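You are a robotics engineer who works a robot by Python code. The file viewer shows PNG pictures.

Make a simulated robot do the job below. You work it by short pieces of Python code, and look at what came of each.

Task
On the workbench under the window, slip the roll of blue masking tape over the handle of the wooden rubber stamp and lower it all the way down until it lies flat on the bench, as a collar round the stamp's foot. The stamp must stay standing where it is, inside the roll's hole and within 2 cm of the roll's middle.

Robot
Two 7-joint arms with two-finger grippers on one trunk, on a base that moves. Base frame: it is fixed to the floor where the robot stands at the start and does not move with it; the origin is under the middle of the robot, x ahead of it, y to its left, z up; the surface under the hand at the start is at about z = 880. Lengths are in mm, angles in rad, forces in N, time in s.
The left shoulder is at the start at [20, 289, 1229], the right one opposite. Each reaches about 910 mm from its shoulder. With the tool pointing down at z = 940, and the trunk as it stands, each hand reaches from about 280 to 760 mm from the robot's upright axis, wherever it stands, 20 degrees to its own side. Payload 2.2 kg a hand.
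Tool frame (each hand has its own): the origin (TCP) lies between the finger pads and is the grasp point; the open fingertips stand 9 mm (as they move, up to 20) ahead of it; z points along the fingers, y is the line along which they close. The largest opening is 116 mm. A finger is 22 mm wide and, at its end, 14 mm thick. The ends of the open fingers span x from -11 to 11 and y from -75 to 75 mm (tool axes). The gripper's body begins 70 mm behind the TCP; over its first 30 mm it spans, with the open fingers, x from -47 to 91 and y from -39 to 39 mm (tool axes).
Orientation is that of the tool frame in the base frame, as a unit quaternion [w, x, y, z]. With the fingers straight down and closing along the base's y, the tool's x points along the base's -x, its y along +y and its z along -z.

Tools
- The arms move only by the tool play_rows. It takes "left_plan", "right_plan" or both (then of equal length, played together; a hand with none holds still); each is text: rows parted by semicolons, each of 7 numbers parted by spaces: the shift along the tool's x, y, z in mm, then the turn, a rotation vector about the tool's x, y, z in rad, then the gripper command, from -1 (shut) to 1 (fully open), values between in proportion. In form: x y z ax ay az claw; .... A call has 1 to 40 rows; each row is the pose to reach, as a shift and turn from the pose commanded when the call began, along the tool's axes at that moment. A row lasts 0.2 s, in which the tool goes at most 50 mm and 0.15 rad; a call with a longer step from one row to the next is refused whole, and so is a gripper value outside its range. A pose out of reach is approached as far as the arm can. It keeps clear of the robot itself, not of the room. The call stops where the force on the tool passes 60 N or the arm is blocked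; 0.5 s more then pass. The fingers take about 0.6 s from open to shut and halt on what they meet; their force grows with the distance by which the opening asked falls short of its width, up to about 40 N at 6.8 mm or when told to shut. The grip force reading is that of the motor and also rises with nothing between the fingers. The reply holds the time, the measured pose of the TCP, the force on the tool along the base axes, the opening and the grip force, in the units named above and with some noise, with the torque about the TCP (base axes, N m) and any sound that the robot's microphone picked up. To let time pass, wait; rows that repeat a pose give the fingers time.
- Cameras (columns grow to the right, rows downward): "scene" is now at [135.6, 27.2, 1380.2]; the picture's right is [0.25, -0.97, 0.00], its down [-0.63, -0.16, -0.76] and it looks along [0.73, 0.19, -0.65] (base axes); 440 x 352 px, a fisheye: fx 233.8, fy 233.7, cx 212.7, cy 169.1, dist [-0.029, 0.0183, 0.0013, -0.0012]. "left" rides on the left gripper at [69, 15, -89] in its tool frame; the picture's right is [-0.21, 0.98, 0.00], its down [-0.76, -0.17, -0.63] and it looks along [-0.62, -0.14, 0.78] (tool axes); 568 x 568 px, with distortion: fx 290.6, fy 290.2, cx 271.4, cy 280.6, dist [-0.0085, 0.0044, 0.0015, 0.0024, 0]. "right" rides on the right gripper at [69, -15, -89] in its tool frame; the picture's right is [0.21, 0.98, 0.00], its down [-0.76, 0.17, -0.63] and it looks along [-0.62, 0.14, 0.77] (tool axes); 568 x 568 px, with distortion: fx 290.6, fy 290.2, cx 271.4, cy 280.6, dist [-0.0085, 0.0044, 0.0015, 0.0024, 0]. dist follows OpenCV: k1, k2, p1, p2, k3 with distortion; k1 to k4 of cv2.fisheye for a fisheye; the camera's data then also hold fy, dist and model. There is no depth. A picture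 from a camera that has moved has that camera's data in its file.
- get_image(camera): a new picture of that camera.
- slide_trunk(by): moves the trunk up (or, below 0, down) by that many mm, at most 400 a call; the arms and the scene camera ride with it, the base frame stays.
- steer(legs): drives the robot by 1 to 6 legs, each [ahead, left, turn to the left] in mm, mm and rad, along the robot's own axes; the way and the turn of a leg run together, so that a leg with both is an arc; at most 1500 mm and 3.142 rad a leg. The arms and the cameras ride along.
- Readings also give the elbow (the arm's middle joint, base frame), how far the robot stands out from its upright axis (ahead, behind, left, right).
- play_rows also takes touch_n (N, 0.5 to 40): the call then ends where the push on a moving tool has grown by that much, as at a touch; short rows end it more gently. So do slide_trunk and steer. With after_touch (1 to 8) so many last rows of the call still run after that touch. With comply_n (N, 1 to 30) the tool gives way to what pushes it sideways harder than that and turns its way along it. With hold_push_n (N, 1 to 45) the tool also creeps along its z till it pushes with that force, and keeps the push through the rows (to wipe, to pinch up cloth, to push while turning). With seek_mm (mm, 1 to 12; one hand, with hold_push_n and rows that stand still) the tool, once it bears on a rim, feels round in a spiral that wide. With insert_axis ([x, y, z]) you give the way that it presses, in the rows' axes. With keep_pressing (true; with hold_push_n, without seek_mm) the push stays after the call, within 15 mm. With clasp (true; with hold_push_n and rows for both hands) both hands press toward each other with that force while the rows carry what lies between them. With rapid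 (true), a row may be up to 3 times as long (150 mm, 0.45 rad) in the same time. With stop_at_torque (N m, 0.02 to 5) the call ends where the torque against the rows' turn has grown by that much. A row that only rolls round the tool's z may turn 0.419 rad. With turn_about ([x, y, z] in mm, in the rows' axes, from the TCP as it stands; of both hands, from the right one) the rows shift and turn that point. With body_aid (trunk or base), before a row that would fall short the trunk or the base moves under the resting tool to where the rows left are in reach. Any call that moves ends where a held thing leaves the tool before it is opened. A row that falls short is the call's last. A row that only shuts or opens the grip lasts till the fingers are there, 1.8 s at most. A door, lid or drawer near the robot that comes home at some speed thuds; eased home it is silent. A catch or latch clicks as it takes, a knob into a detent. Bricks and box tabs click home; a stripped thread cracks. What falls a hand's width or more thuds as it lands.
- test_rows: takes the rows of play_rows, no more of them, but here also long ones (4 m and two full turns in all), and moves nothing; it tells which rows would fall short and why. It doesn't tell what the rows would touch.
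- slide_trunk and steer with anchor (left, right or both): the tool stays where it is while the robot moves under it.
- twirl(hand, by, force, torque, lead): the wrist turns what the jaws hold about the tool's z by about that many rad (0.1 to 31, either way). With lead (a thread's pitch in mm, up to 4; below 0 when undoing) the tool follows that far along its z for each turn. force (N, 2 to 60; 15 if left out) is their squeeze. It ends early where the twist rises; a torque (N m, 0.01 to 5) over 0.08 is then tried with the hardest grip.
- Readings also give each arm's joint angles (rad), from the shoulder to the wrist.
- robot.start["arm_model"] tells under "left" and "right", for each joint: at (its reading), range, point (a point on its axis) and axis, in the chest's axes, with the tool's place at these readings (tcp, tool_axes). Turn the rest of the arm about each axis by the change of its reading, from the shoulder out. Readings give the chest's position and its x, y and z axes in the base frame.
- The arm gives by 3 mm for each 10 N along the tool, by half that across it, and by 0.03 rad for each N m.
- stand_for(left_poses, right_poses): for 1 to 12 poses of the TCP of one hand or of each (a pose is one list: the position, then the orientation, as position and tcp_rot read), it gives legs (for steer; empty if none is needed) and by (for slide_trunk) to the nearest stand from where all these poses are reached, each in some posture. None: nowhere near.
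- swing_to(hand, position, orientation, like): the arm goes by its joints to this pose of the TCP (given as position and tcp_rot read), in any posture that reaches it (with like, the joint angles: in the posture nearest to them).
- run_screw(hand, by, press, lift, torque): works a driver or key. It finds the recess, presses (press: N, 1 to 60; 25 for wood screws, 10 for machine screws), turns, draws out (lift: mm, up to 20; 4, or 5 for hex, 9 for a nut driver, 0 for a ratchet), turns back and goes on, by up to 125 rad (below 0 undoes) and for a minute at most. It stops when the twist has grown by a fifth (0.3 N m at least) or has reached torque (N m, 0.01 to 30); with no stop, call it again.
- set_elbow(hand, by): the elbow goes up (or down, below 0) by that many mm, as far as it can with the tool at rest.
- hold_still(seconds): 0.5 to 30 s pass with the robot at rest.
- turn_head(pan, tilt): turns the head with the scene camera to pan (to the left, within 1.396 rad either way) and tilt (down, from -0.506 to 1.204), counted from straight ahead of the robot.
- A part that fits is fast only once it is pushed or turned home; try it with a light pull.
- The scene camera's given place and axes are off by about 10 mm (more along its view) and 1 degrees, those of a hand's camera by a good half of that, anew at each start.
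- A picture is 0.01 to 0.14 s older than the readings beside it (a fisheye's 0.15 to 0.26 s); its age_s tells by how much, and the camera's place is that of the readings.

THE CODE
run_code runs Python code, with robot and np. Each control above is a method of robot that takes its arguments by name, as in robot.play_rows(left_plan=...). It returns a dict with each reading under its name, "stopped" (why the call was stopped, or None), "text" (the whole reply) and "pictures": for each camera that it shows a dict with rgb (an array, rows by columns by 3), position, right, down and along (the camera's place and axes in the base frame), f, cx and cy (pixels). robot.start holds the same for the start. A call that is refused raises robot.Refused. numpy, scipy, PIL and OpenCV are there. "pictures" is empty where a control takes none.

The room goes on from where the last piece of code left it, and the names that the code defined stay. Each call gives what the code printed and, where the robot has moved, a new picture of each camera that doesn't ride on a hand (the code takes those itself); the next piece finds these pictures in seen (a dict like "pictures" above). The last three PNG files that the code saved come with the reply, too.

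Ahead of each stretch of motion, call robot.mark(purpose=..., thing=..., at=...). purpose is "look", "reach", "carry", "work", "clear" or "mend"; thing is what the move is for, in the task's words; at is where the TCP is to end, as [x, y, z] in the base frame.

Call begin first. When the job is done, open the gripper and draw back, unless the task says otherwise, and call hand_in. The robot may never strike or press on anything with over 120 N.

Request:
begin()

```text
The code runs in /workdir/runs/start0.
time_s: 0.0
left_position: [365.6, 544.9, 1230.5]
left_tcp_rot: [0.001, 0.0, 1.0, -0.001]
left_ft_force: [0.3, 0.0, -0.8]
left_ft_torque: [0.05, 0.03, 0.0]
left_finger_gap: 114.3
left_finger_force: 0.1
left_joint angles: [2.805, -0.028, -0.806, 1.84, 0.295, -1.098, -0.909]
left_elbow: [160.4, 298.7, 1564.7]
right_position: [401.1, 16.9, 1231.6]
right_tcp_rot: [-0.001, 0.0, 1.0, 0.0]
right_ft_force: [-0.3, -0.3, 0.3]
right_ft_torque: [0.01, 0.0, -0.01]
right_finger_gap: 114.2
right_finger_force: 0.0
right_joint angles: [2.714, -0.099, 0.808, 1.621, -0.264, -1.161, 0.892]
right_elbow: [190.3, -229.6, 1547.8]
trunk travel left (down, up): [-373.0, 117.0]
robot x, y, heading: [0.6, 2.4, -0.003]
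stands out: [456.0, 274.0, 621.0, 349.0]
chest position: [3.5, 3.4, 1228.7]
chest axes: [[1.0, 0.0, -0.0031], [0.0, 1.0, -0.0023], [0.0031, 0.0023, 1.0]]
head pan, tilt: [0.253, 0.709]
at 0 s; pictures: scene
```

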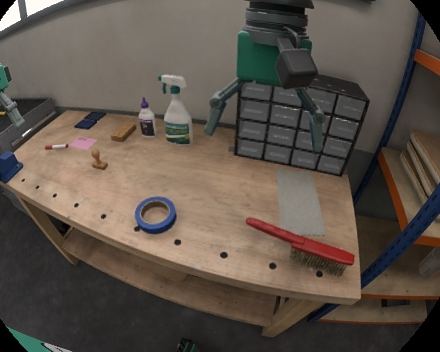

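```python
from PIL import Image
import cv2, os
print(os.getcwd())
print(robot.start.keys())
print(robot.start['arm_model'])
pics={}
for c in ['scene','left','right']:
    r=robot.get_image(camera=c)
    p=r['pictures'][c]; pics[c]=p
    print(c,{k:v for k,v in p.items() if k!='rgb'})
    im=Image.fromarray(p['rgb'])
    im.resize((im.width*(3 if c=='scene' else 2),im.height*(3 if c=='scene' else 2)),Image.BICUBIC).save(f'{c}0.png')
```

```text
/workdir/runs/start0
dict_keys(['stopped', 'text', 'time_s', 'left_position', 'left_tcp_rot', 'left_ft_force', 'left_ft_torque', 'left_finger_gap', 'left_finger_force', 'left_joint angles', 'left_elbow', 'right_position', 'right_tcp_rot', 'right_ft_force', 'right_ft_torque', 'right_finger_gap', 'right_finger_force', 'right_joint angles', 'right_elbow', 'trunk travel left (down, up)', 'robot x, y, heading', 'stands out', 'chest position', 'chest axes', 'head pan, tilt', 'pictures', 'arm_model'])
{'left': {'at': [2.8044, -0.02827, -0.80669, 1.83975, 0.29409, -1.09834, -0.90949], 'range': [[-1.15192, 2.96706], [-0.40143, 2.56563], [-2.56563, 2.56563], [0.03491, 2.51327], [-2.86234, 2.86234], [-2.00713, 2.00713], [-3.00197, 3.00197]], 'point': [[16.2, 212.7, 1.6], [16.2, 285.7, 1.8], [52.0, 282.4, 104.9], [156.1, 297.2, 339.0], [230.6, 378.0, 317.5], [356.1, 538.9, 214.8], [356.4, 539.1, 159.8]], 'axis': [[0.0, -1.0, -0.0023], [-0.9447, -0.0008, 0.328], [-0.3278, 0.0305, -0.9442], [-0.6757, 0.691, 0.2569], [-0.5494, -0.7044, 0.4495], [0.7892, -0.6142, 0.0022], [-0.0055, -0.0036, 1.0]], 'slides': [False, False, False, False, False, False, False], 'tcp': [357.3, 539.7, 7.2], 'tool_axes': [[-1.0, 0.0, -0.0055], [0.0, 1.0, 0.0036], [0.0055, 0.0036, -1.0]]}, 'right': {'at': [2.71346, -0.09861, 0.80896, 1.62159, -0.26354, -1.16012, 0.89186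], 'range': [[-1.15192, 2.96706], [-0.40143, 2.56563], [-2.56563, 2.56563], [0.03491, 2.51327], [-2.86234, 2.86234], [-2.00713, 2.00713], [-3.00197, 3.00197]], 'point': [[16.2, -218.5, 0.6], [16.2, -291.5, 0.4], [61.0, -280.9, 99.4], [184.2, -233.8, 319.6], [260.1, -152.8, 305.1], [392.2, 10.6, 215.2], [392.5, 10.8, 160.2]], 'axis': [[0.0, -1.0, -0.0023], [0.9111, 0.001, -0.4123], [0.4102, 0.0964, 0.9069], [-0.6872, 0.6864, 0.2379], [0.5779, 0.715, -0.3934], [0.7782, -0.628, 0.0016], [0.0052, 0.0039, -1.0]], 'slides': [False, False, False, False, False, False, False], 'tcp': [393.3, 11.4, 7.6], 'tool_axes': [[-1.0, 0.0001, -0.0052], [0.0, 1.0, 0.0039], [0.0052, 0.0039, -1.0]]}}
scene {'position': array([ 135.6,   27.2, 1380.2]), 'right': array([ 0.2503, -0.9682,  0.0015]), 'down': array([-0.6323, -0.1647, -0.757 ]), 'along': array([ 0.7331,  0.1885, -0.6534]), 'f': 233.8, 'cx': 212.7, 'cy': 169.1, 'fy': 233.7, 'dist': array([-0.029 ,  0.0183,  0.0013, -0.0012]), 'model': 'fisheye', 'age_s': 0.221}
left {'position': array([ 295.8,  560.1, 1318.8]), 'right': array([ 0.2163,  0.9763, -0.0013]), 'down': array([ 0.7561, -0.1666,  0.6329]), 'along': array([ 0.6177, -0.1379, -0.7742]), 'f': 290.6, 'cx': 271.4, 'cy': 280.6, 'fy': 290.2, 'dist': array([-0.0085,  0.0044,  0.0015,  0.0024,  0.    ]), 'model': 'radial', 'age_s': 0.068}
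right {'position': array([ 331.1,    1.5, 1322.4]), 'right': array([-2.142e-01,  9.768e-01, -3.000e-04]), 'down': array([0.7578, 0.1663, 0.631 ]), 'along': array([ 0.6164,  0.135 , -0.7758]), 'f': 290.6, 'cx': 271.4, 'cy': 280.6, 'fy': 290.2, 'dist': array([-0.0085,  0.0044,  0.0015,  0.0024,  0.    ]), 'model': 'radial', 'age_s': 0.101}
at 0 s; pictures: scene0.png, left0.png, right0.png
```

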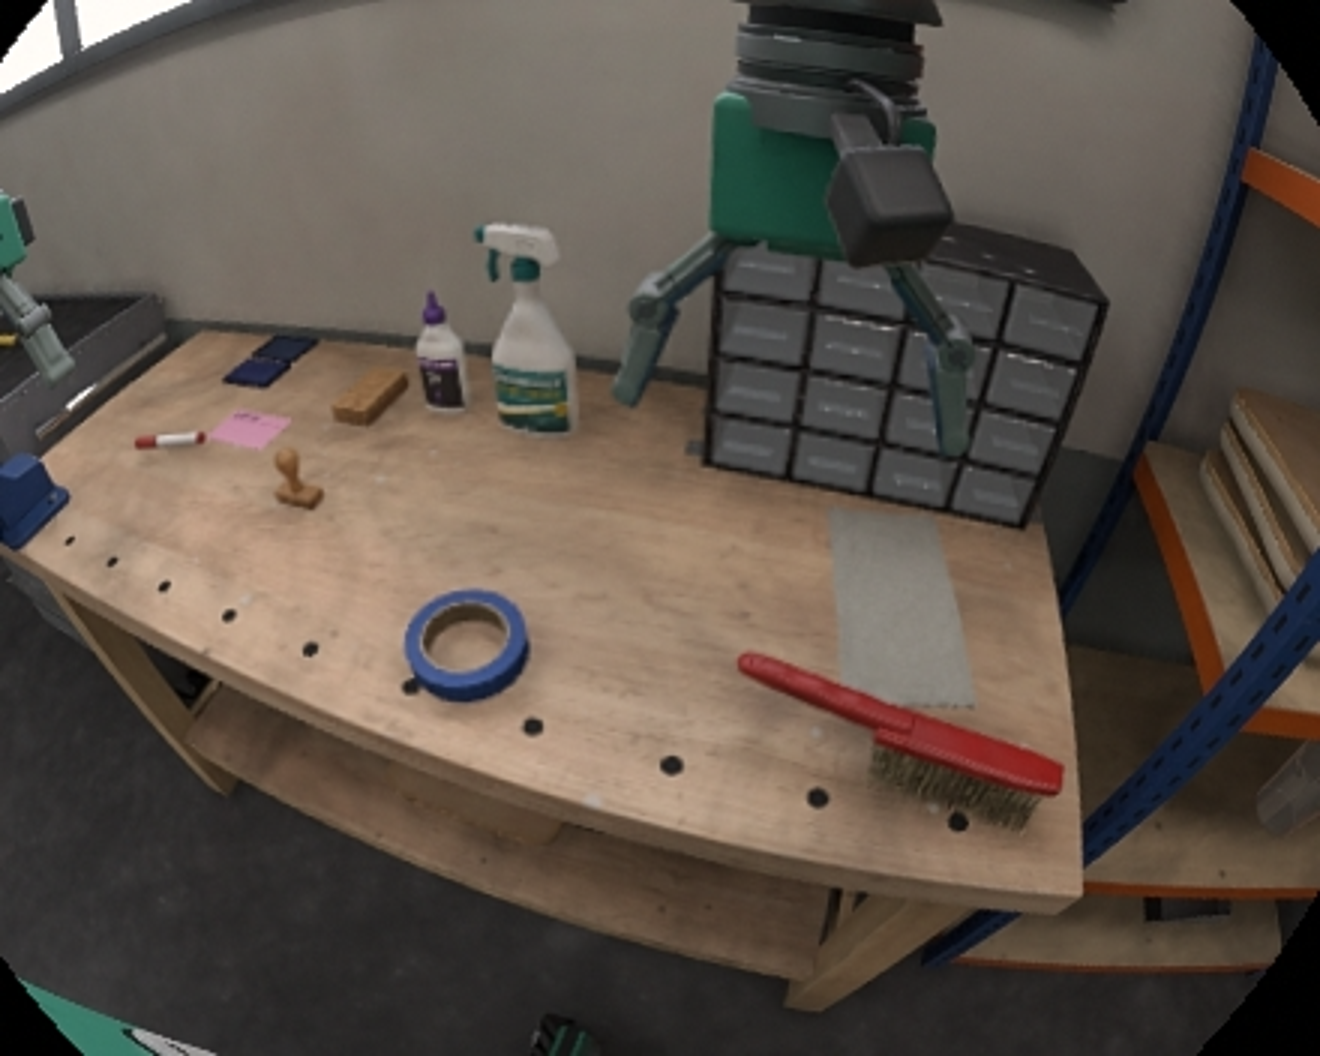

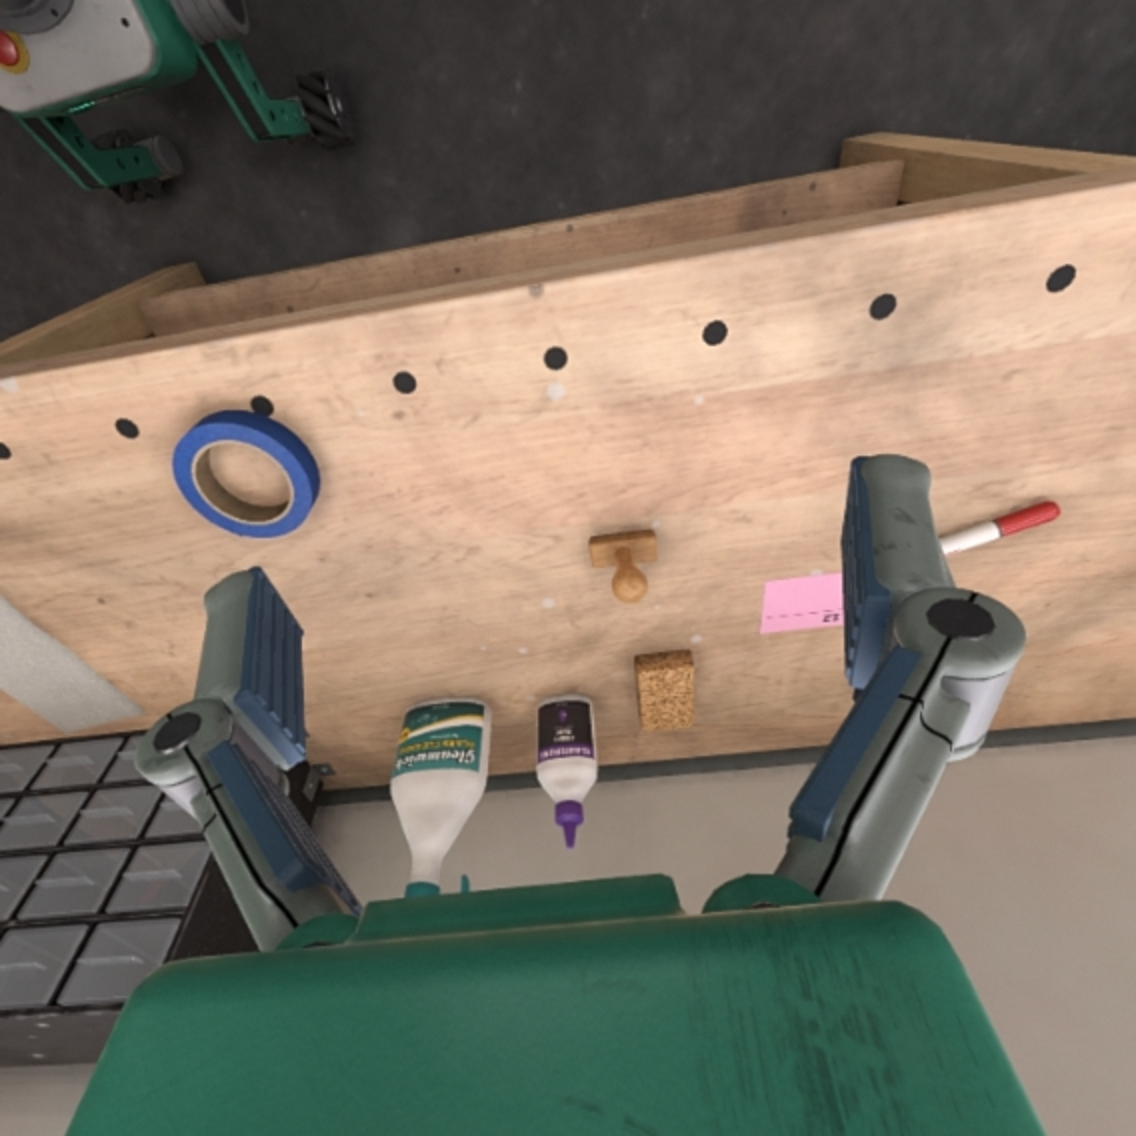

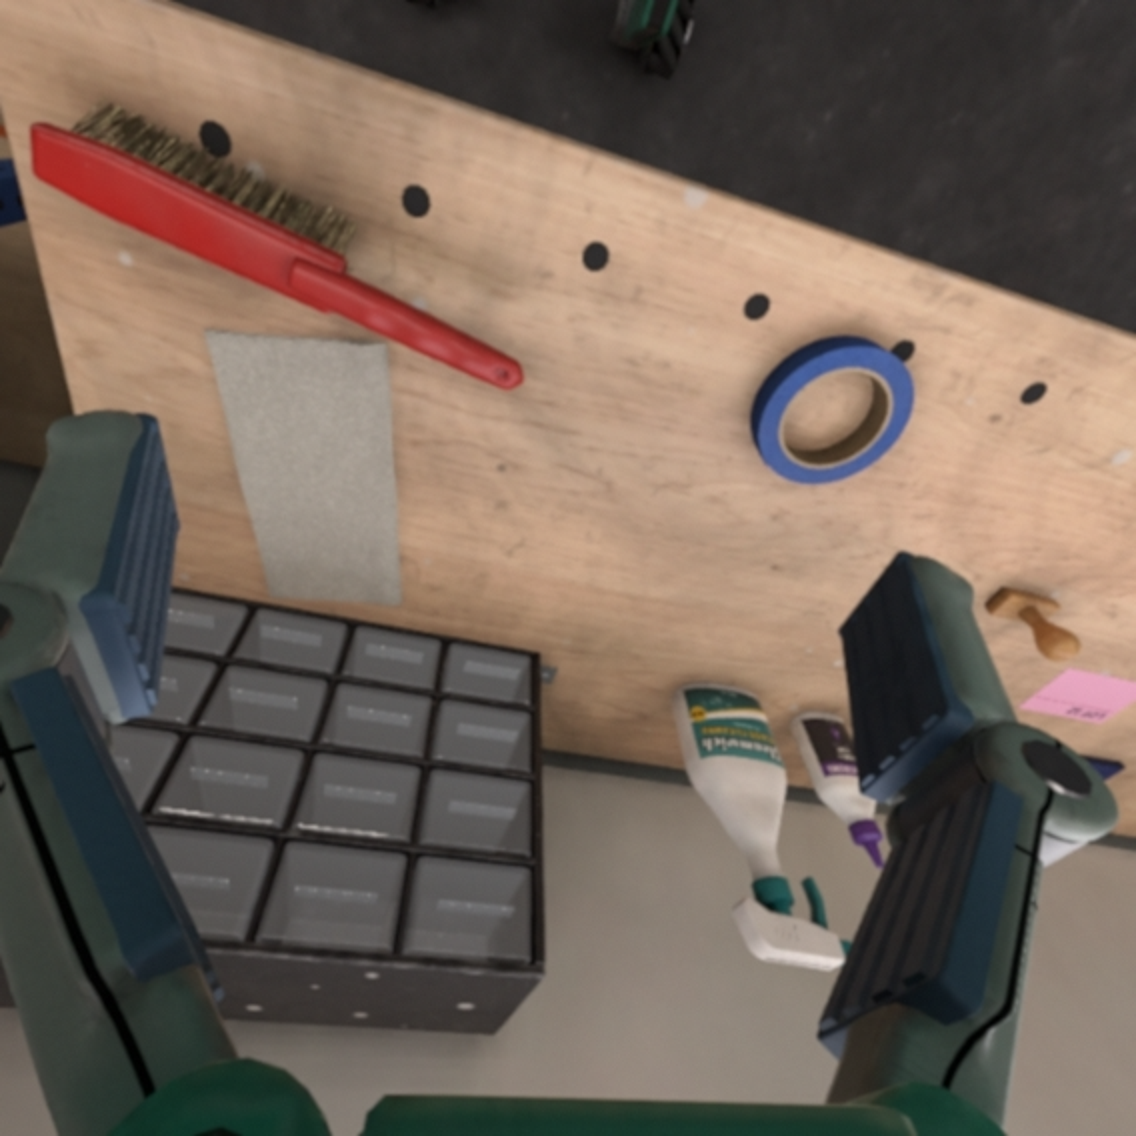

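```python
from scipy.spatial.transform import Rotation as Rot
from scipy.optimize import least_squares
def Kmat(p): return np.array([[p['f'],0,p['cx']],[0,p.get('fy',p['f']),p['cy']],[0,0,1.]])
def Rcam(p):
    R=np.stack([p['right'],p['down'],p['along']],1).astype(float)
    u,s,vt=np.linalg.svd(R); return u@vt
def ray(p,uv):
    uv=np.array(uv,float).reshape(-1,1,2)
    if p['model']=='fisheye': n=cv2.fisheye.undistortPoints(uv,Kmat(p),np.array(p['dist'],float))
    else: n=cv2.undistortPoints(uv,Kmat(p),np.array(p['dist'],float))
    n=n.reshape(-1,2); d=np.c_[n,np.ones(len(n))]@Rcam(p).T
    return d/np.linalg.norm(d,axis=1,keepdims=True)
def onz(p,uv,z):
    d=ray(p,uv); t=(z-p['position'][2])/d[:,2]
    return p['position']+d*t[:,None]
def proj(p,X):
    X=np.array(X,float).reshape(-1,3); c=(X-p['position'])@Rcam(p)
    if p['model']=='fisheye': uv,_=cv2.fisheye.projectPoints(c.reshape(-1,1,3),np.zeros(3),np.zeros(3),Kmat(p),np.array(p['dist'],float))
    else: uv,_=cv2.projectPoints(c.reshape(-1,1,3),np.zeros(3),np.zeros(3),Kmat(p),np.array(p['dist'],float))
    return uv.reshape(-1,2)
def tri(obs):
    A=np.zeros((3,3));b=np.zeros(3)
    for p,uv in obs:
        d=ray(p,uv)[0];M=np.eye(3)-np.outer(d,d);A+=M;b+=M@p['position']
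    X=np.linalg.solve(A,b)
    return X,[np.round(proj(p,X)[0]-uv,1) for p,uv in obs]
def crop(p,cx,cy,h,s,name=None,grid=True):
    x0,y0=int(cx-h),int(cy-h)
    im=Image.fromarray(p['rgb']).crop((x0,y0,x0+2*h,y0+2*h)).resize((2*h*s,2*h*s),Image.BICUBIC)
    a=np.array(im)
    if grid:
        for x in range((x0//10+1)*10,x0+2*h,10):
            X=int((x-x0+.5)*s); cv2.line(a,(X,0),(X,8),(255,255,0),1); cv2.putText(a,str(x),(X-12,20),0,0.4,(255,255,0),1)
        for y in range((y0//10+1)*10,y0+2*h,10):
            Y=int((y-y0+.5)*s); cv2.line(a,(0,Y),(8,Y),(255,255,0),1); cv2.putText(a,str(y),(10,Y+4),0,0.4,(255,255,0),1)
    if name: Image.fromarray(a).save(name)
    return a
S,L,Rr=pics['scene'],pics['left'],pics['right']
# bench holes
def d2(u,v): return [u/2-.25,v/2-.25]
def d3(u,v): return [u/3-1/3,v/3-1/3]
holes=[((533,726),(127,428),(757,306)),((310,649),(404,382),(1034,393)),((671,764),(2,451),(595,256))]
for s,l,r in holes:
    print(tri([(S,d3(*s)),(L,d2(*l)),(Rr,d2(*r))]), tri([(L,d2(*l)),(Rr,d2(*r))]))
    print(onz(S,d3(*s),880),onz(L,d2(*l),880),onz(Rr,d2(*r),880))
print('knob',tri([(S,d3(287,461)),(L,d2(629,584)),(Rr,d2(1062,645))]))
Image.fromarray(np.hstack([crop(L,123,236,45,8),crop(Rr,416,205,45,8)])).save('a.png')
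Image.fromarray(np.hstack([crop(L,312,282,30,10),crop(Rr,516,310,30,10),crop(S,99,159,20,15)])).save('b.png')
```

```text
(array([418.5989873 , 182.71478056, 879.77640689]), [array([ 3.3, -3.1]), array([-1.8, -8.1]), array([2.3, 2.4])]) (array([423.42835191, 178.58139897, 881.59930696]), [array([-2.7, -4.4]), array([-1.4,  5.5])])
[[407.1727569 187.4644061 880.       ]] [[431.6872118  176.39939764 880.        ]] [[416.16721594 177.88856488 880.        ]]
(array([429.61353189, 420.50944922, 883.73683169]), [array([ 2.9, -3.5]), array([-0.7, -9.5]), array([1.6, 0.8])]) (array([435.62141048, 417.1020337 , 886.48560556]), [array([-1.7, -4.6]), array([-1.9,  4.6])])
[[417.33785629 425.17134928 880.        ]] [[445.2394109  414.88217051 880.        ]] [[429.90434567 420.66284306 880.        ]]
(array([413.98543052,  61.74374907, 877.03746421]), [array([ 4., -3.]), array([-2.7, -7.9]), array([3.8, 4.1])]) (array([418.60314365,  56.00655385, 877.63978635]), [array([-3.6, -4.7]), array([-1. ,  6.8])])
[[401.97543506  69.09242136 880.        ]] [[426.75336936  57.69976743 880.        ]] [[409.52191412  54.72941839 880.        ]]
knob (array([616.87604566, 562.34077571, 949.18739307]), [array([ 2.3, -3.3]), array([ 0.5, -6.1]), array([ 2.7, -1.4])])
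at 0 s; pictures: a.png, b.png
```

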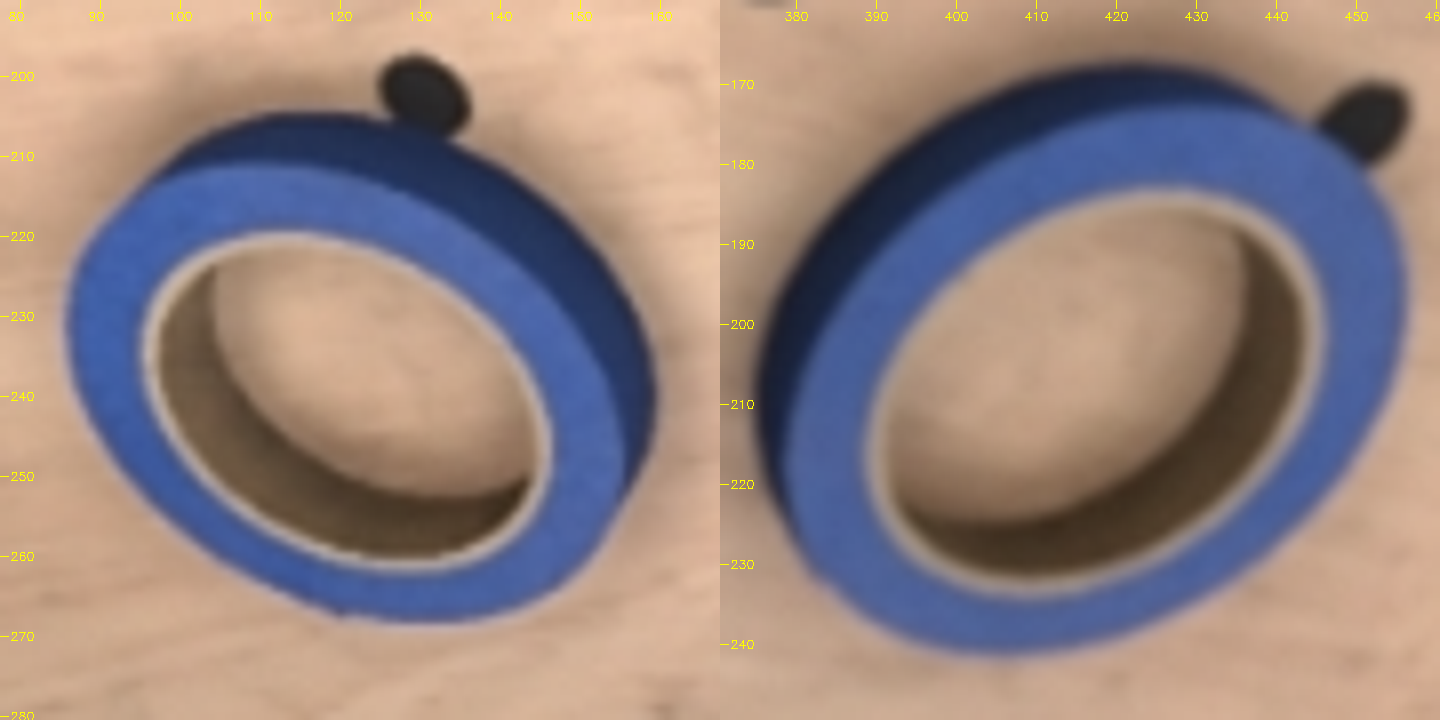

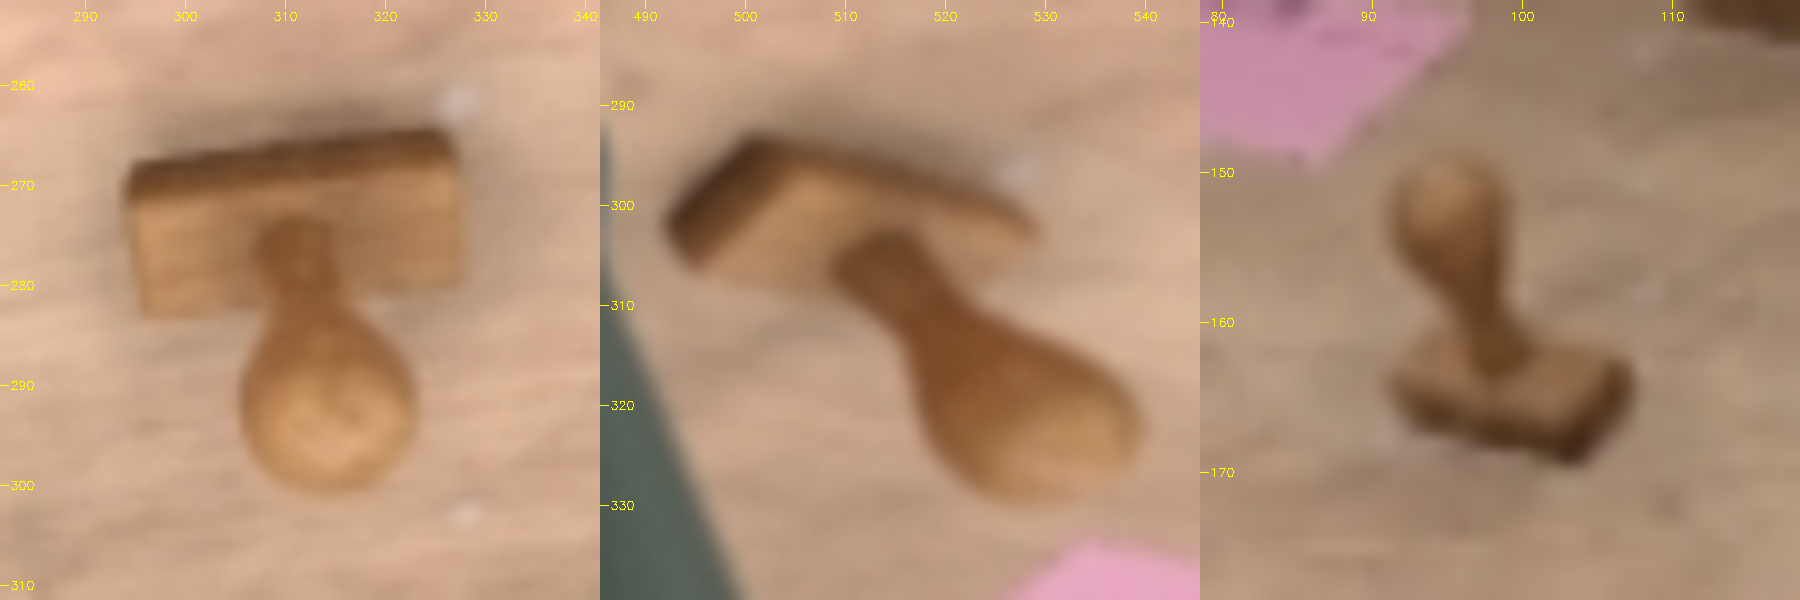

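```python
def fitcirc(P):
    A=np.c_[2*P[:,0],2*P[:,1],np.ones(len(P))];b=(P[:,:2]**2).sum(1)
    s=np.linalg.lstsq(A,b,rcond=None)[0];r=np.sqrt(s[2]+s[0]**2+s[1]**2)
    return s[:2],r,np.std(np.linalg.norm(P[:,:2]-s[:2],axis=1))
def cl(u,v): return [78+u/8-.5,191+v/8-.5]
def cr(u,v): return [371+(u-720)/8-.5,160+v/8-.5]
Lo=[cl(*q) for q in [(65,320),(110,215),(260,161),(450,215),(580,340),(625,480),(560,590),(430,626),(250,578),(120,455)]]
Li=[cl(*q) for q in [(157,350),(215,262),(290,246),(430,290),(538,440),(490,535),(410,561),(250,503)]]
Ro=[cr(*q) for q in [(785,460),(860,285),(1020,150),(1190,103),(1340,150),(1408,300),(1340,490),(1190,615),(1010,657),(850,605)]]
Ri=[cr(*q) for q in [(885,450),(960,290),(1160,205),(1305,340),(1240,480),(1030,578),(920,540)]]
for z in (895,900,905,910):
    print(z,[fitcirc(onz(p,q,z)) for p,q in ((L,Lo),(L,Li),(Rr,Ro),(Rr,Ri))])
Lb=[cl(*q) for q in [(200,140),(310,111),(480,160),(600,270),(657,400)]]
print('bottom',fitcirc(onz(L,Lb,880)))
Rb=[cr(*q) for q in [(754,410),(820,240),(970,105),(1130,62),(1250,90)]]
print('bottom',fitcirc(onz(Rr,Rb,880)))
c=onz(L,[(294.3,271.8),(327.6,267.8),(328.3,280),(295.7,283.3)],896);print(c,np.linalg.norm(c-np.roll(c,1,0),axis=1),c.mean(0))
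print(onz(L,[(294.7,267.6),(326.3,264.2)],880))
print(onz(L,[(314.3,292)],945))
```

```text
895 [(array([494.93661024, 253.0374567 ]), np.float64(57.09307837992938), np.float64(0.7027302240606147)), (array([494.77225633, 252.78340536]), np.float64(38.820290735229825), np.float64(0.33447358072679684)), (array([480.35172317, 269.97919484]), np.float64(58.63419202818989), np.float64(0.587397670660336)), (array([479.81479234, 269.10526128]), np.float64(39.59581704095013), np.float64(0.19859800846562553))]
900 [(array([492.58719294, 256.66018609]), np.float64(56.41949321735278), np.float64(0.6944394002751145)), (array([492.42477808, 256.40913206]), np.float64(38.36228824896849), np.float64(0.3305274554233111)), (array([478.60568055, 266.8383526 ]), np.float64(57.94825155055482), np.float64(0.5805259150372536)), (array([478.07503108, 265.97464287]), np.float64(39.13259971478266), np.float64(0.19627468127251582))]
905 [(array([490.23777564, 260.28291548]), np.float64(55.74590805477623), np.float64(0.6861485764896122)), (array([490.07729983, 260.03485875]), np.float64(37.90428576270715), np.float64(0.32658133011981677)), (array([476.85963793, 263.69751035]), np.float64(57.26231107292239), np.float64(0.5736541594142163)), (array([476.33526982, 262.84402447]), np.float64(38.66938238861627), np.float64(0.19395135407937336))]
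910 [(array([487.88835834, 263.90564488]), np.float64(55.072322892203225), np.float64(0.6778577527041387)), (array([487.72982158, 263.66058545]), np.float64(37.44628327645017), np.float64(0.3226352048163473)), (array([475.11359531, 260.55666811]), np.float64(56.57637059528587), np.float64(0.5667824037911287)), (array([474.59550857, 259.71340606]), np.float64(38.2061650624493), np.float64(0.19162802688626043))]
bottom (array([491.23676176, 257.90734852]), np.float64(56.03215281632242), np.float64(0.6308894533020436))
bottom (array([477.16521787, 264.42612416]), np.float64(57.26986920957803), np.float64(0.5056582168799952))
[[621.78096764 530.29654679 896.        ]
 [625.70326537 590.71228967 896.        ]
 [654.60677926 589.21278812 896.        ]
 [649.46719402 528.27316096 896.        ]] [27.76006523 60.54293029 28.94238449 61.15597677] [637.88955157 559.62369638 896.        ]
[[624.43584367 531.57504354 880.        ]
 [629.27307206 590.32422573 880.        ]]
[[634.52491365 559.87925572 945.        ]]
at 0 s; pictures: none, as the robot has not moved
```

```python
def blob(p,uv,h=9,dark=True):
    g=p['rgb'].astype(float)
    g=g[...,0] if dark else -g[...,2]
    u,v=int(round(uv[0])),int(round(uv[1]))
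    x0,y0=max(u-h,0),max(v-h,0)
    w=g[y0:v+h+1,x0:u+h+1]
    bg=np.percentile(w,70); lo=w.min()
    m=np.clip((bg-w)/(bg-lo),0,1); m=np.clip((m-.3)/.4,0,1)
    n,lab=cv2.connectedComponents((m>0).astype(np.uint8))
    k=lab[v-y0,u-x0]
    if k>0: m=m*(lab==k)
    yy,xx=np.mgrid[0:w.shape[0],0:w.shape[1]]
    return np.array([x0+(m*xx).sum()/m.sum(),y0+(m*yy).sum()/m.sum()])
obs=[ # name, cam, uv
('h2','S',blob(S,d3(818,797),6)),('h2','R',blob(Rr,d2(415,200),12)),
('h3','S',blob(S,d3(671,764),6)),('h3','R',blob(Rr,d2(595,256),12)),
('h4','S',blob(S,d3(533,726),6)),('h4','R',blob(Rr,d2(757,306),11)),('h4','L',blob(L,d2(127,428),10)),
('h6','S',blob(S,d3(310,649),6)),('h6','R',blob(Rr,d2(1034,393),10)),('h6','L',blob(L,d2(404,382),10)),
('h7','S',blob(S,d3(229,615),5)),('h7','L',blob(L,d2(555,358),10)),
('h8','S',blob(S,d3(164,586),4)),('h8','L',blob(L,d2(714,332),10)),
('h9','S',blob(S,d3(112,562),4)),('h9','L',blob(L,d2(882,306),11)),
('h10','S',blob(S,d3(69,541),4)),('h10','L',blob(L,d2(1060,278),12)),
('s1','L',np.array([327,261.7])),('s1','R',np.array([526.7,296.8])),
('s2','L',blob(L,d2(555,391),8,False)),('s2','R',blob(Rr,d2(1121,457),7,False)),
('n1','L',np.array(d2(765,582))),('n1','R',np.array(d2(1070,668))),('n1','S',np.array([86.3,149.6])),
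('n2','L',np.array(d2(760,634))),('n2','R',np.array(d2(1020,708))),('n2','S',np.array(d3(292,419))),
('K','L',np.array([314.3,292])),('K','R',np.array([528.8,321.8])),('K','S',np.array([95.1,152.8])),
('C1','L',np.array([294.3,271.8])),('C1','R',np.array([505,297])),
('C2','L',np.array([327.6,267.8])),('C2','R',np.array([530.5,303])),
('C4','L',np.array([295.7,283.3])),('C4','R',np.array([494.7,306.7])),
]
cams={'S':S,'L':L,'R':Rr}
def adj(p,d):
    q=dict(p);R=Rot.from_rotvec(d[3:]).as_matrix()@Rcam(p)
    q['position']=p['position']+d[:3];q['right'],q['down'],q['along']=R.T;return q
names=sorted(set(o[0] for o in obs))
X0=np.array([tri([(cams[c],uv) for n,c,uv in obs if n==k])[0] for k in names])
def res(x):
    cs={k:adj(cams[k],x[6*i:6*i+6]) for i,k in enumerate('SLR')};zb=x[18];X=x[19:].reshape(-1,3)
    r=[(proj(cs[c],X[names.index(n)])[0]-uv)/.4 for n,c,uv in obs]
    r.append(x[:18]/np.array([10,10,10,.017,.017,.017]+[5,5,5,.01,.01,.01]*2))
    r.append(np.array([(X[i,2]-zb)/.3 for i,n in enumerate(names) if n[0].islower()]));r.append([(zb-880)/8])
    return np.concatenate(r)
sol=least_squares(res,np.r_[np.zeros(18),880,X0.ravel()],x_scale='jac')
np.set_printoptions(precision=3,suppress=True,linewidth=150)
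print(sol.cost,sol.x[:18].reshape(3,6),sol.x[18])
for n,X in zip(names,sol.x[19:].reshape(-1,3)): print(n,X)
cs={k:adj(cams[k],sol.x[6*i:6*i+6]) for i,k in enumerate('SLR')};zb=sol.x[18]
for h in (20,22,24,26):
    print(h,[fitcirc(onz(p,q,zb+h))[:2] for p,q in ((cs['L'],Lo),(cs['L'],Li),(cs['R'],Ro),(cs['R'],Ri))])
def q2R(q): return Rot.from_quat([q[1],q[2],q[3],q[0]]).as_matrix()
Rdown=np.diag([-1.,1,-1])
def Rtool(yaw,tilt): return Rot.from_euler('z',yaw).as_matrix()@Rot.from_euler('y',-tilt).as_matrix()@Rdown
def row(P0,R0,P,R,g):
    return ' '.join(f'{v:.4f}' for v in np.r_[R0.T@(np.array(P,float)-P0),Rot.from_matrix(R0.T@R).as_rotvec(),g])
P0=np.array(robot.start['left_position']);R0=q2R(robot.start['left_tcp_rot'])
for t in (0,.2):
    R=Rtool(0,t)
    print(robot.test_rows(left_plan=';'.join(row(P0,R0,P,R,1) for P in [(470,262,1000),(470,262,898),(470,262,1000),(620,560,1000),(620,560,898)]))['text'])
```

```text
10.053689019151205 [[ 8.45  -6.562  7.655 -0.003  0.001 -0.019]
 [-7.231  0.332  3.903  0.002  0.005 -0.004]
 [ 5.119  1.309 -6.434  0.003  0.002 -0.007]] 881.5782179713459
C1 [615.313 530.043 895.335]
C2 [619.083 590.87  895.56 ]
C4 [642.572 527.926 895.751]
K [630.616 559.611 942.085]
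h10 [465.988 890.186 881.571]
h2 [405.345 -65.25  881.58 ]
h3 [412.928  56.224 881.577]
h4 [420.667 176.525 881.615]
h6 [435.699 415.497 881.617]
h7 [443.491 534.541 881.593]
h8 [451.106 653.429 881.577]
h9 [458.525 771.876 881.57 ]
n1 [710.151 692.825 881.6  ]
n2 [785.634 688.85  881.667]
s1 [615.867 591.57  881.43 ]
s2 [468.804 529.856 881.546]
20 [(array([482.368, 256.637]), np.float64(56.40757209834996)), (array([482.231, 256.38 ]), np.float64(38.352280699126965)), (array([482.121, 263.951]), np.float64(56.97379810343803)), (array([481.586, 263.096]), np.float64(38.4776836910263))]
22 [(array([481.448, 258.079]), np.float64(56.13968225147051)), (array([481.311, 257.824]), np.float64(38.17013872382852)), (array([481.417, 262.69 ]), np.float64(56.69882022027951)), (array([480.884, 261.84 ]), np.float64(38.291975306433024))]
24 [(array([480.527, 259.522]), np.float64(55.871792404594174)), (array([480.391, 259.268]), np.float64(37.98799674852874)), (array([480.713, 261.43 ]), np.float64(56.42384233711584)), (array([480.182, 260.584]), np.float64(38.10626692182535))]
26 [(array([479.607, 260.965]), np.float64(55.603902557715486)), (array([479.472, 260.712]), np.float64(37.80585477322297)), (array([480.009, 260.169]), np.float64(56.14886445395834)), (array([479.481, 259.327]), np.float64(37.92055853722993))]
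every row is in reach
every row is in reach
at 0 s; pictures: scene
```

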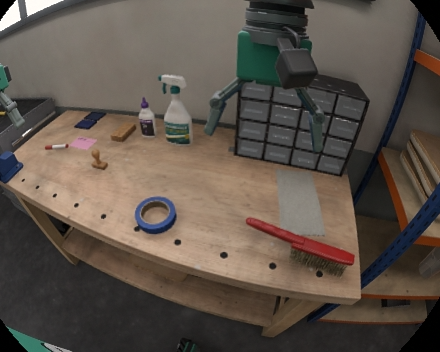

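```python
last=robot.get_image(camera='left')
def pose(r): return np.array(r['left_position'],float),q2R(r['left_tcp_rot'])
def meanpose(n=6):
    rs=[robot.get_image(camera='left') for _ in range(n)]
    P=np.mean([r['left_position'] for r in rs],0)
    R=Rot.from_matrix([pose(r)[1] for r in rs]).mean().as_matrix()
    p=dict(rs[-1]['pictures']['left'])
    p['rgb']=np.mean([r['pictures']['left']['rgb'] for r in rs[1:]],0).round().astype(np.uint8)
    for k in ('position','right','down','along'): p[k]=np.mean([r['pictures']['left'][k] for r in rs],0)
    p['P']=P;p['R']=R;p['gap']=np.mean([r['left_finger_gap'] for r in rs]);p['F']=np.mean([r['left_ft_force'] for r in rs],0)
    print('pose',P,'sd',np.std([r['left_position'] for r in rs],0),'rot',Rot.from_matrix(R@Rdown.T).as_rotvec(),'gap',p['gap'],'F',p['F'])
    return p
V=[meanpose()]
cmdP,cmdR=V[0]['P'].copy(),V[0]['R'].copy()
def ease(n):
    t=np.arange(1,n+1)/n; return t*t*(3-2*t)
def play(pts,g,R=None,**kw):
    global cmdP,cmdR
    R=Rdown if R is None else R
    n=len(pts);dv=Rot.from_matrix(cmdR.T@R).as_rotvec()
    gs=np.broadcast_to(g,(n,))
    plan=';'.join(row(cmdP,cmdR,P,cmdR@Rot.from_rotvec(dv*(i+1)/n).as_matrix(),gs[i]) for i,P in enumerate(pts))
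    r=robot.play_rows(left_plan=plan,**kw)
    if r['stopped']: cmdP,cmdR=pose(r)
    else: cmdP,cmdR=np.array(pts[-1],float),R
    print({k:r[k] for k in r if k in('stopped','time_s') or (k.startswith('left_'))})
    return r
def line(P,n): return [cmdP+(np.array(P,float)-cmdP)*s for s in ease(n)]
robot.mark(purpose='reach',thing='roll of blue masking tape',at=[474,260,899])
r=play(line([474,260,975],14),1)
V.append(meanpose())
Image.fromarray(V[-1]['rgb']).resize((1136,1136),Image.BICUBIC).save('l1.png')
```

```text
Traceback (most recent call last):
  File "code5", line 14, in <module>
    V=[meanpose()]
       ~~~~~~~~^^
  File "code5", line 6, in meanpose
    P=np.mean([r['left_position'] for r in rs],0)
               ~^^^^^^^^^^^^^^^^^
KeyError: 'left_position'
at 0 s; pictures: none, as the robot has not moved
```

```python
print(last.keys(), last['text'])
rs=[robot.get_image(camera='left')['pictures']['left'] for _ in range(4)]
for p in rs: print(p['position'],p['along'],p['age_s'],np.abs(p['rgb'].astype(int)-rs[0]['rgb']).mean())
print([a for a in dir(robot) if not a.startswith('_')])
```

```text
dict_keys(['stopped', 'text', 'taken', 'pictures']) taken
[ 295.8  560.1 1318.8] [ 0.618 -0.138 -0.774] 0.068 0.0
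[ 295.8  560.1 1318.8] [ 0.618 -0.138 -0.774] 0.068 0.9034820720095219
[ 295.8  560.1 1318.8] [ 0.618 -0.138 -0.774] 0.068 0.9869621189578788
[ 295.8  560.1 1318.8] [ 0.618 -0.138 -0.774] 0.068 2.065594417443629
['Refused', 'start']
at 0 s; pictures: none, as the robot has not moved
```

```python
def view(r,n=4):
    ps=[robot.get_image(camera='left')['pictures']['left'] for _ in range(n)]
    p=dict(ps[-1]); p['rgb']=np.mean([q['rgb'] for q in ps],0).round().astype(np.uint8)
    p['P'],p['R']=pose(r);p['gap']=r['left_finger_gap'];p['cmd']=cmdP.copy()
    return p
cmdP,cmdR=pose(robot.start)
V=[view(robot.start)]
def ease(n):
    t=np.arange(1,n+1)/n; return t*t*(3-2*t)
def play(pts,g,R=None,**kw):
    global cmdP,cmdR
    R=Rdown if R is None else R
    n=len(pts);dv=Rot.from_matrix(cmdR.T@R).as_rotvec()
    gs=np.broadcast_to(g,(n,))
    plan=';'.join(row(cmdP,cmdR,P,cmdR@Rot.from_rotvec(dv*(i+1)/n).as_matrix(),gs[i]) for i,P in enumerate(pts))
    r=robot.play_rows(left_plan=plan,**kw)
    if r['stopped']: cmdP,cmdR=pose(r)
    else: cmdP,cmdR=np.array(pts[-1],float),R
    print('\n'.join(l for l in r['text'].split('\n') if not l.startswith('right_')))
    return r
def line(P,n): return [cmdP+(np.array(P,float)-cmdP)*s for s in ease(n)]
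robot.mark(purpose='reach',thing='roll of blue masking tape',at=[474,260,899])
r=play(line([470,260,965],14),1)
V.append(view(r))
Image.fromarray(V[-1]['rgb']).resize((1136,1136),Image.BICUBIC).save('l1.png')
```

```text
time_s: 4.0
left_position: [467.1, 259.7, 964.3]
left_tcp_rot: [0.0, 0.0, 1.0, -0.001]
left_ft_force: [-0.2, 0.8, -0.2]
left_ft_torque: [0.02, 0.02, -0.01]
left_finger_gap: 114.3
left_finger_force: 0.0
left_joint angles: [2.363, -0.241, -0.101, 1.941, 0.545, -0.482, -0.394]
left_elbow: [289.1, 206.7, 1461.9]
left joints allow a turn about the tool's z of: [4.014, -0.349]
trunk travel left (down, up): [-373.0, 117.0]
robot x, y, heading: [0.6, 2.4, -0.003]
stands out: [525.0, 274.0, 359.0, 351.0]
chest position: [5.0, 1.5, 1228.7]
chest axes: [[1.0, 0.0, -0.0036], [0.0, 1.0, -0.0008], [0.0036, 0.0008, 1.0]]
head pan, tilt: [0.253, 0.709]
at 4 s; pictures: scene, l1.png
```

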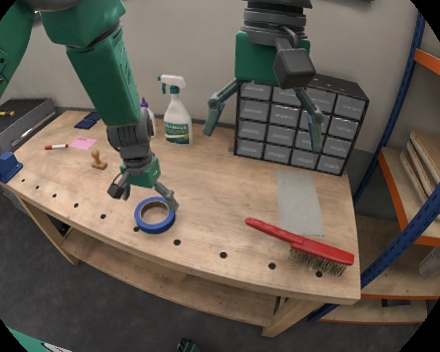

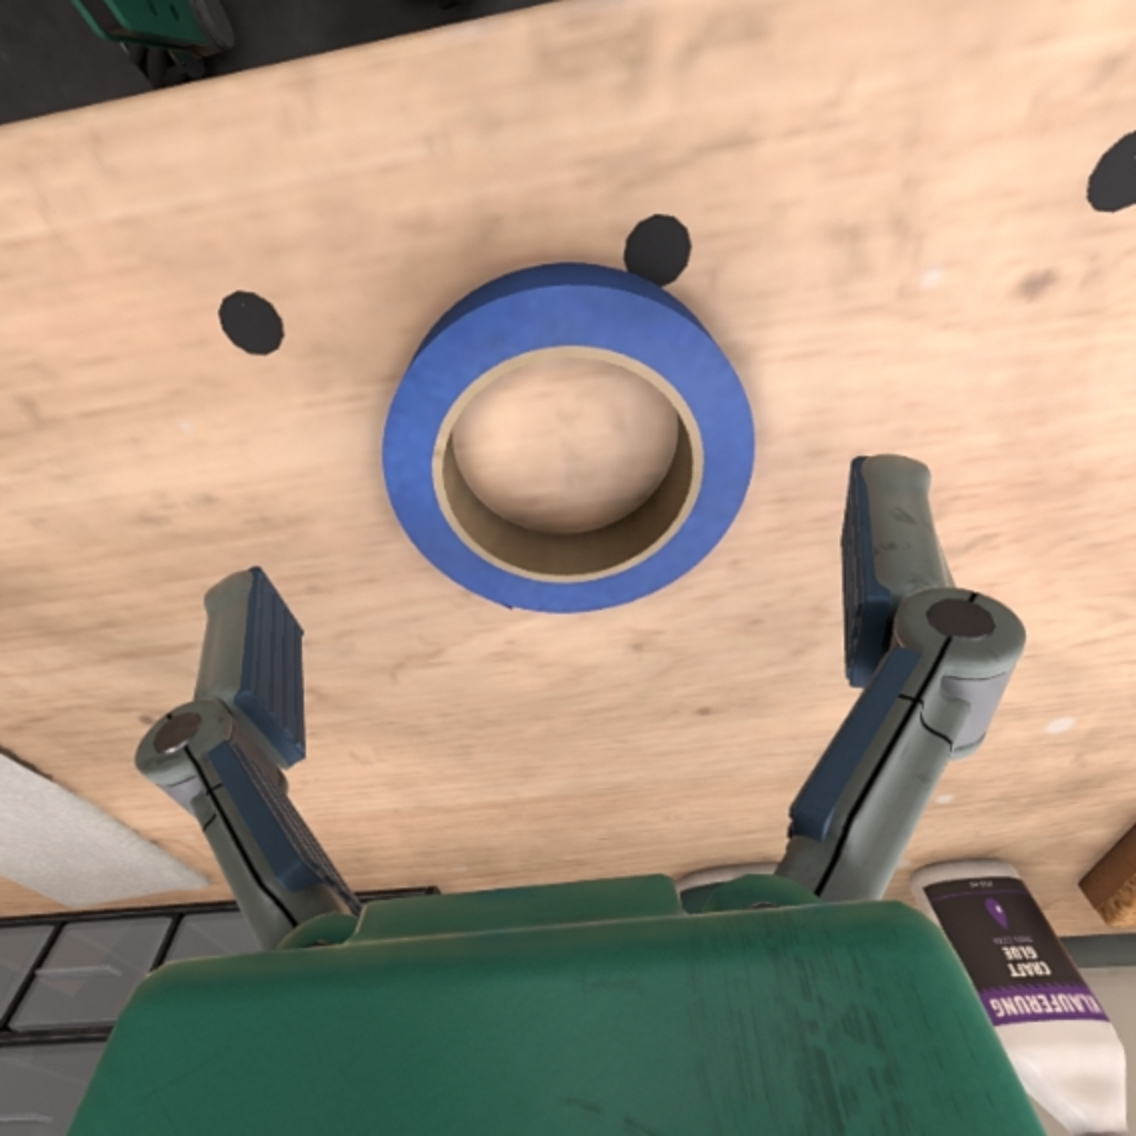

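```python
cmdP=V[1]['P'].copy()
Image.fromarray(np.hstack([crop(V[1],130,330,60,7),crop(V[1],440,283,60,7)])).save('a.png')
# top-down rectification of both views
def mount(p,d):
    # d: mount error in tool frame (shift, rotvec)
    Rm=np.array([[-0.2142,0.9768,0],[-0.757,-0.166,-0.632],[-0.617,-0.1355,0.775]]).T
    u,s,vt=np.linalg.svd(Rm);Rm=u@vt
    q=dict(p);q['position']=p['P']+p['R']@(np.array([69,15,-89.])+d[:3])
    R=p['R']@Rot.from_rotvec(d[3:6]).as_matrix()@Rm
    q['right'],q['down'],q['along']=R.T;return q
for p in V: print(p['R'].T@(p['position']-p['P']),'\n',(p['R'].T@Rcam(p)).T)
def rect(p,z,x0=360,x1=860,y0=100,y1=620,s=1.):
    xs=np.arange(x0,x1,s);ys=np.arange(y0,y1,s)
    X,Y=np.meshgrid(xs,ys,indexing='ij')
    uv=proj(p,np.c_[X.ravel(),Y.ravel(),np.full(X.size,z)]).reshape(*X.shape,2).astype(np.float32)
    return cv2.remap(p['rgb'],uv[...,0],uv[...,1],cv2.INTER_CUBIC),uv
d0=np.array([7.2,.3,-3.9,-.002,.005,.004])
A,uvA=rect(mount(V[0],d0),881.5);B,uvB=rect(mount(V[1],d0),881.5)
Image.fromarray(np.hstack([A,B])).resize((1560,750)).save('b.png')
```

```text
[ 69.623  15.023 -88.47 ] 
 [[-0.216  0.976 -0.   ]
 [-0.757 -0.168 -0.631]
 [-0.616 -0.136  0.776]]
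[ 68.5    15.924 -88.032] 
 [[-0.212  0.977 -0.001]
 [-0.757 -0.165 -0.632]
 [-0.618 -0.134  0.775]]
at 4 s; pictures: a.png, b.png
```

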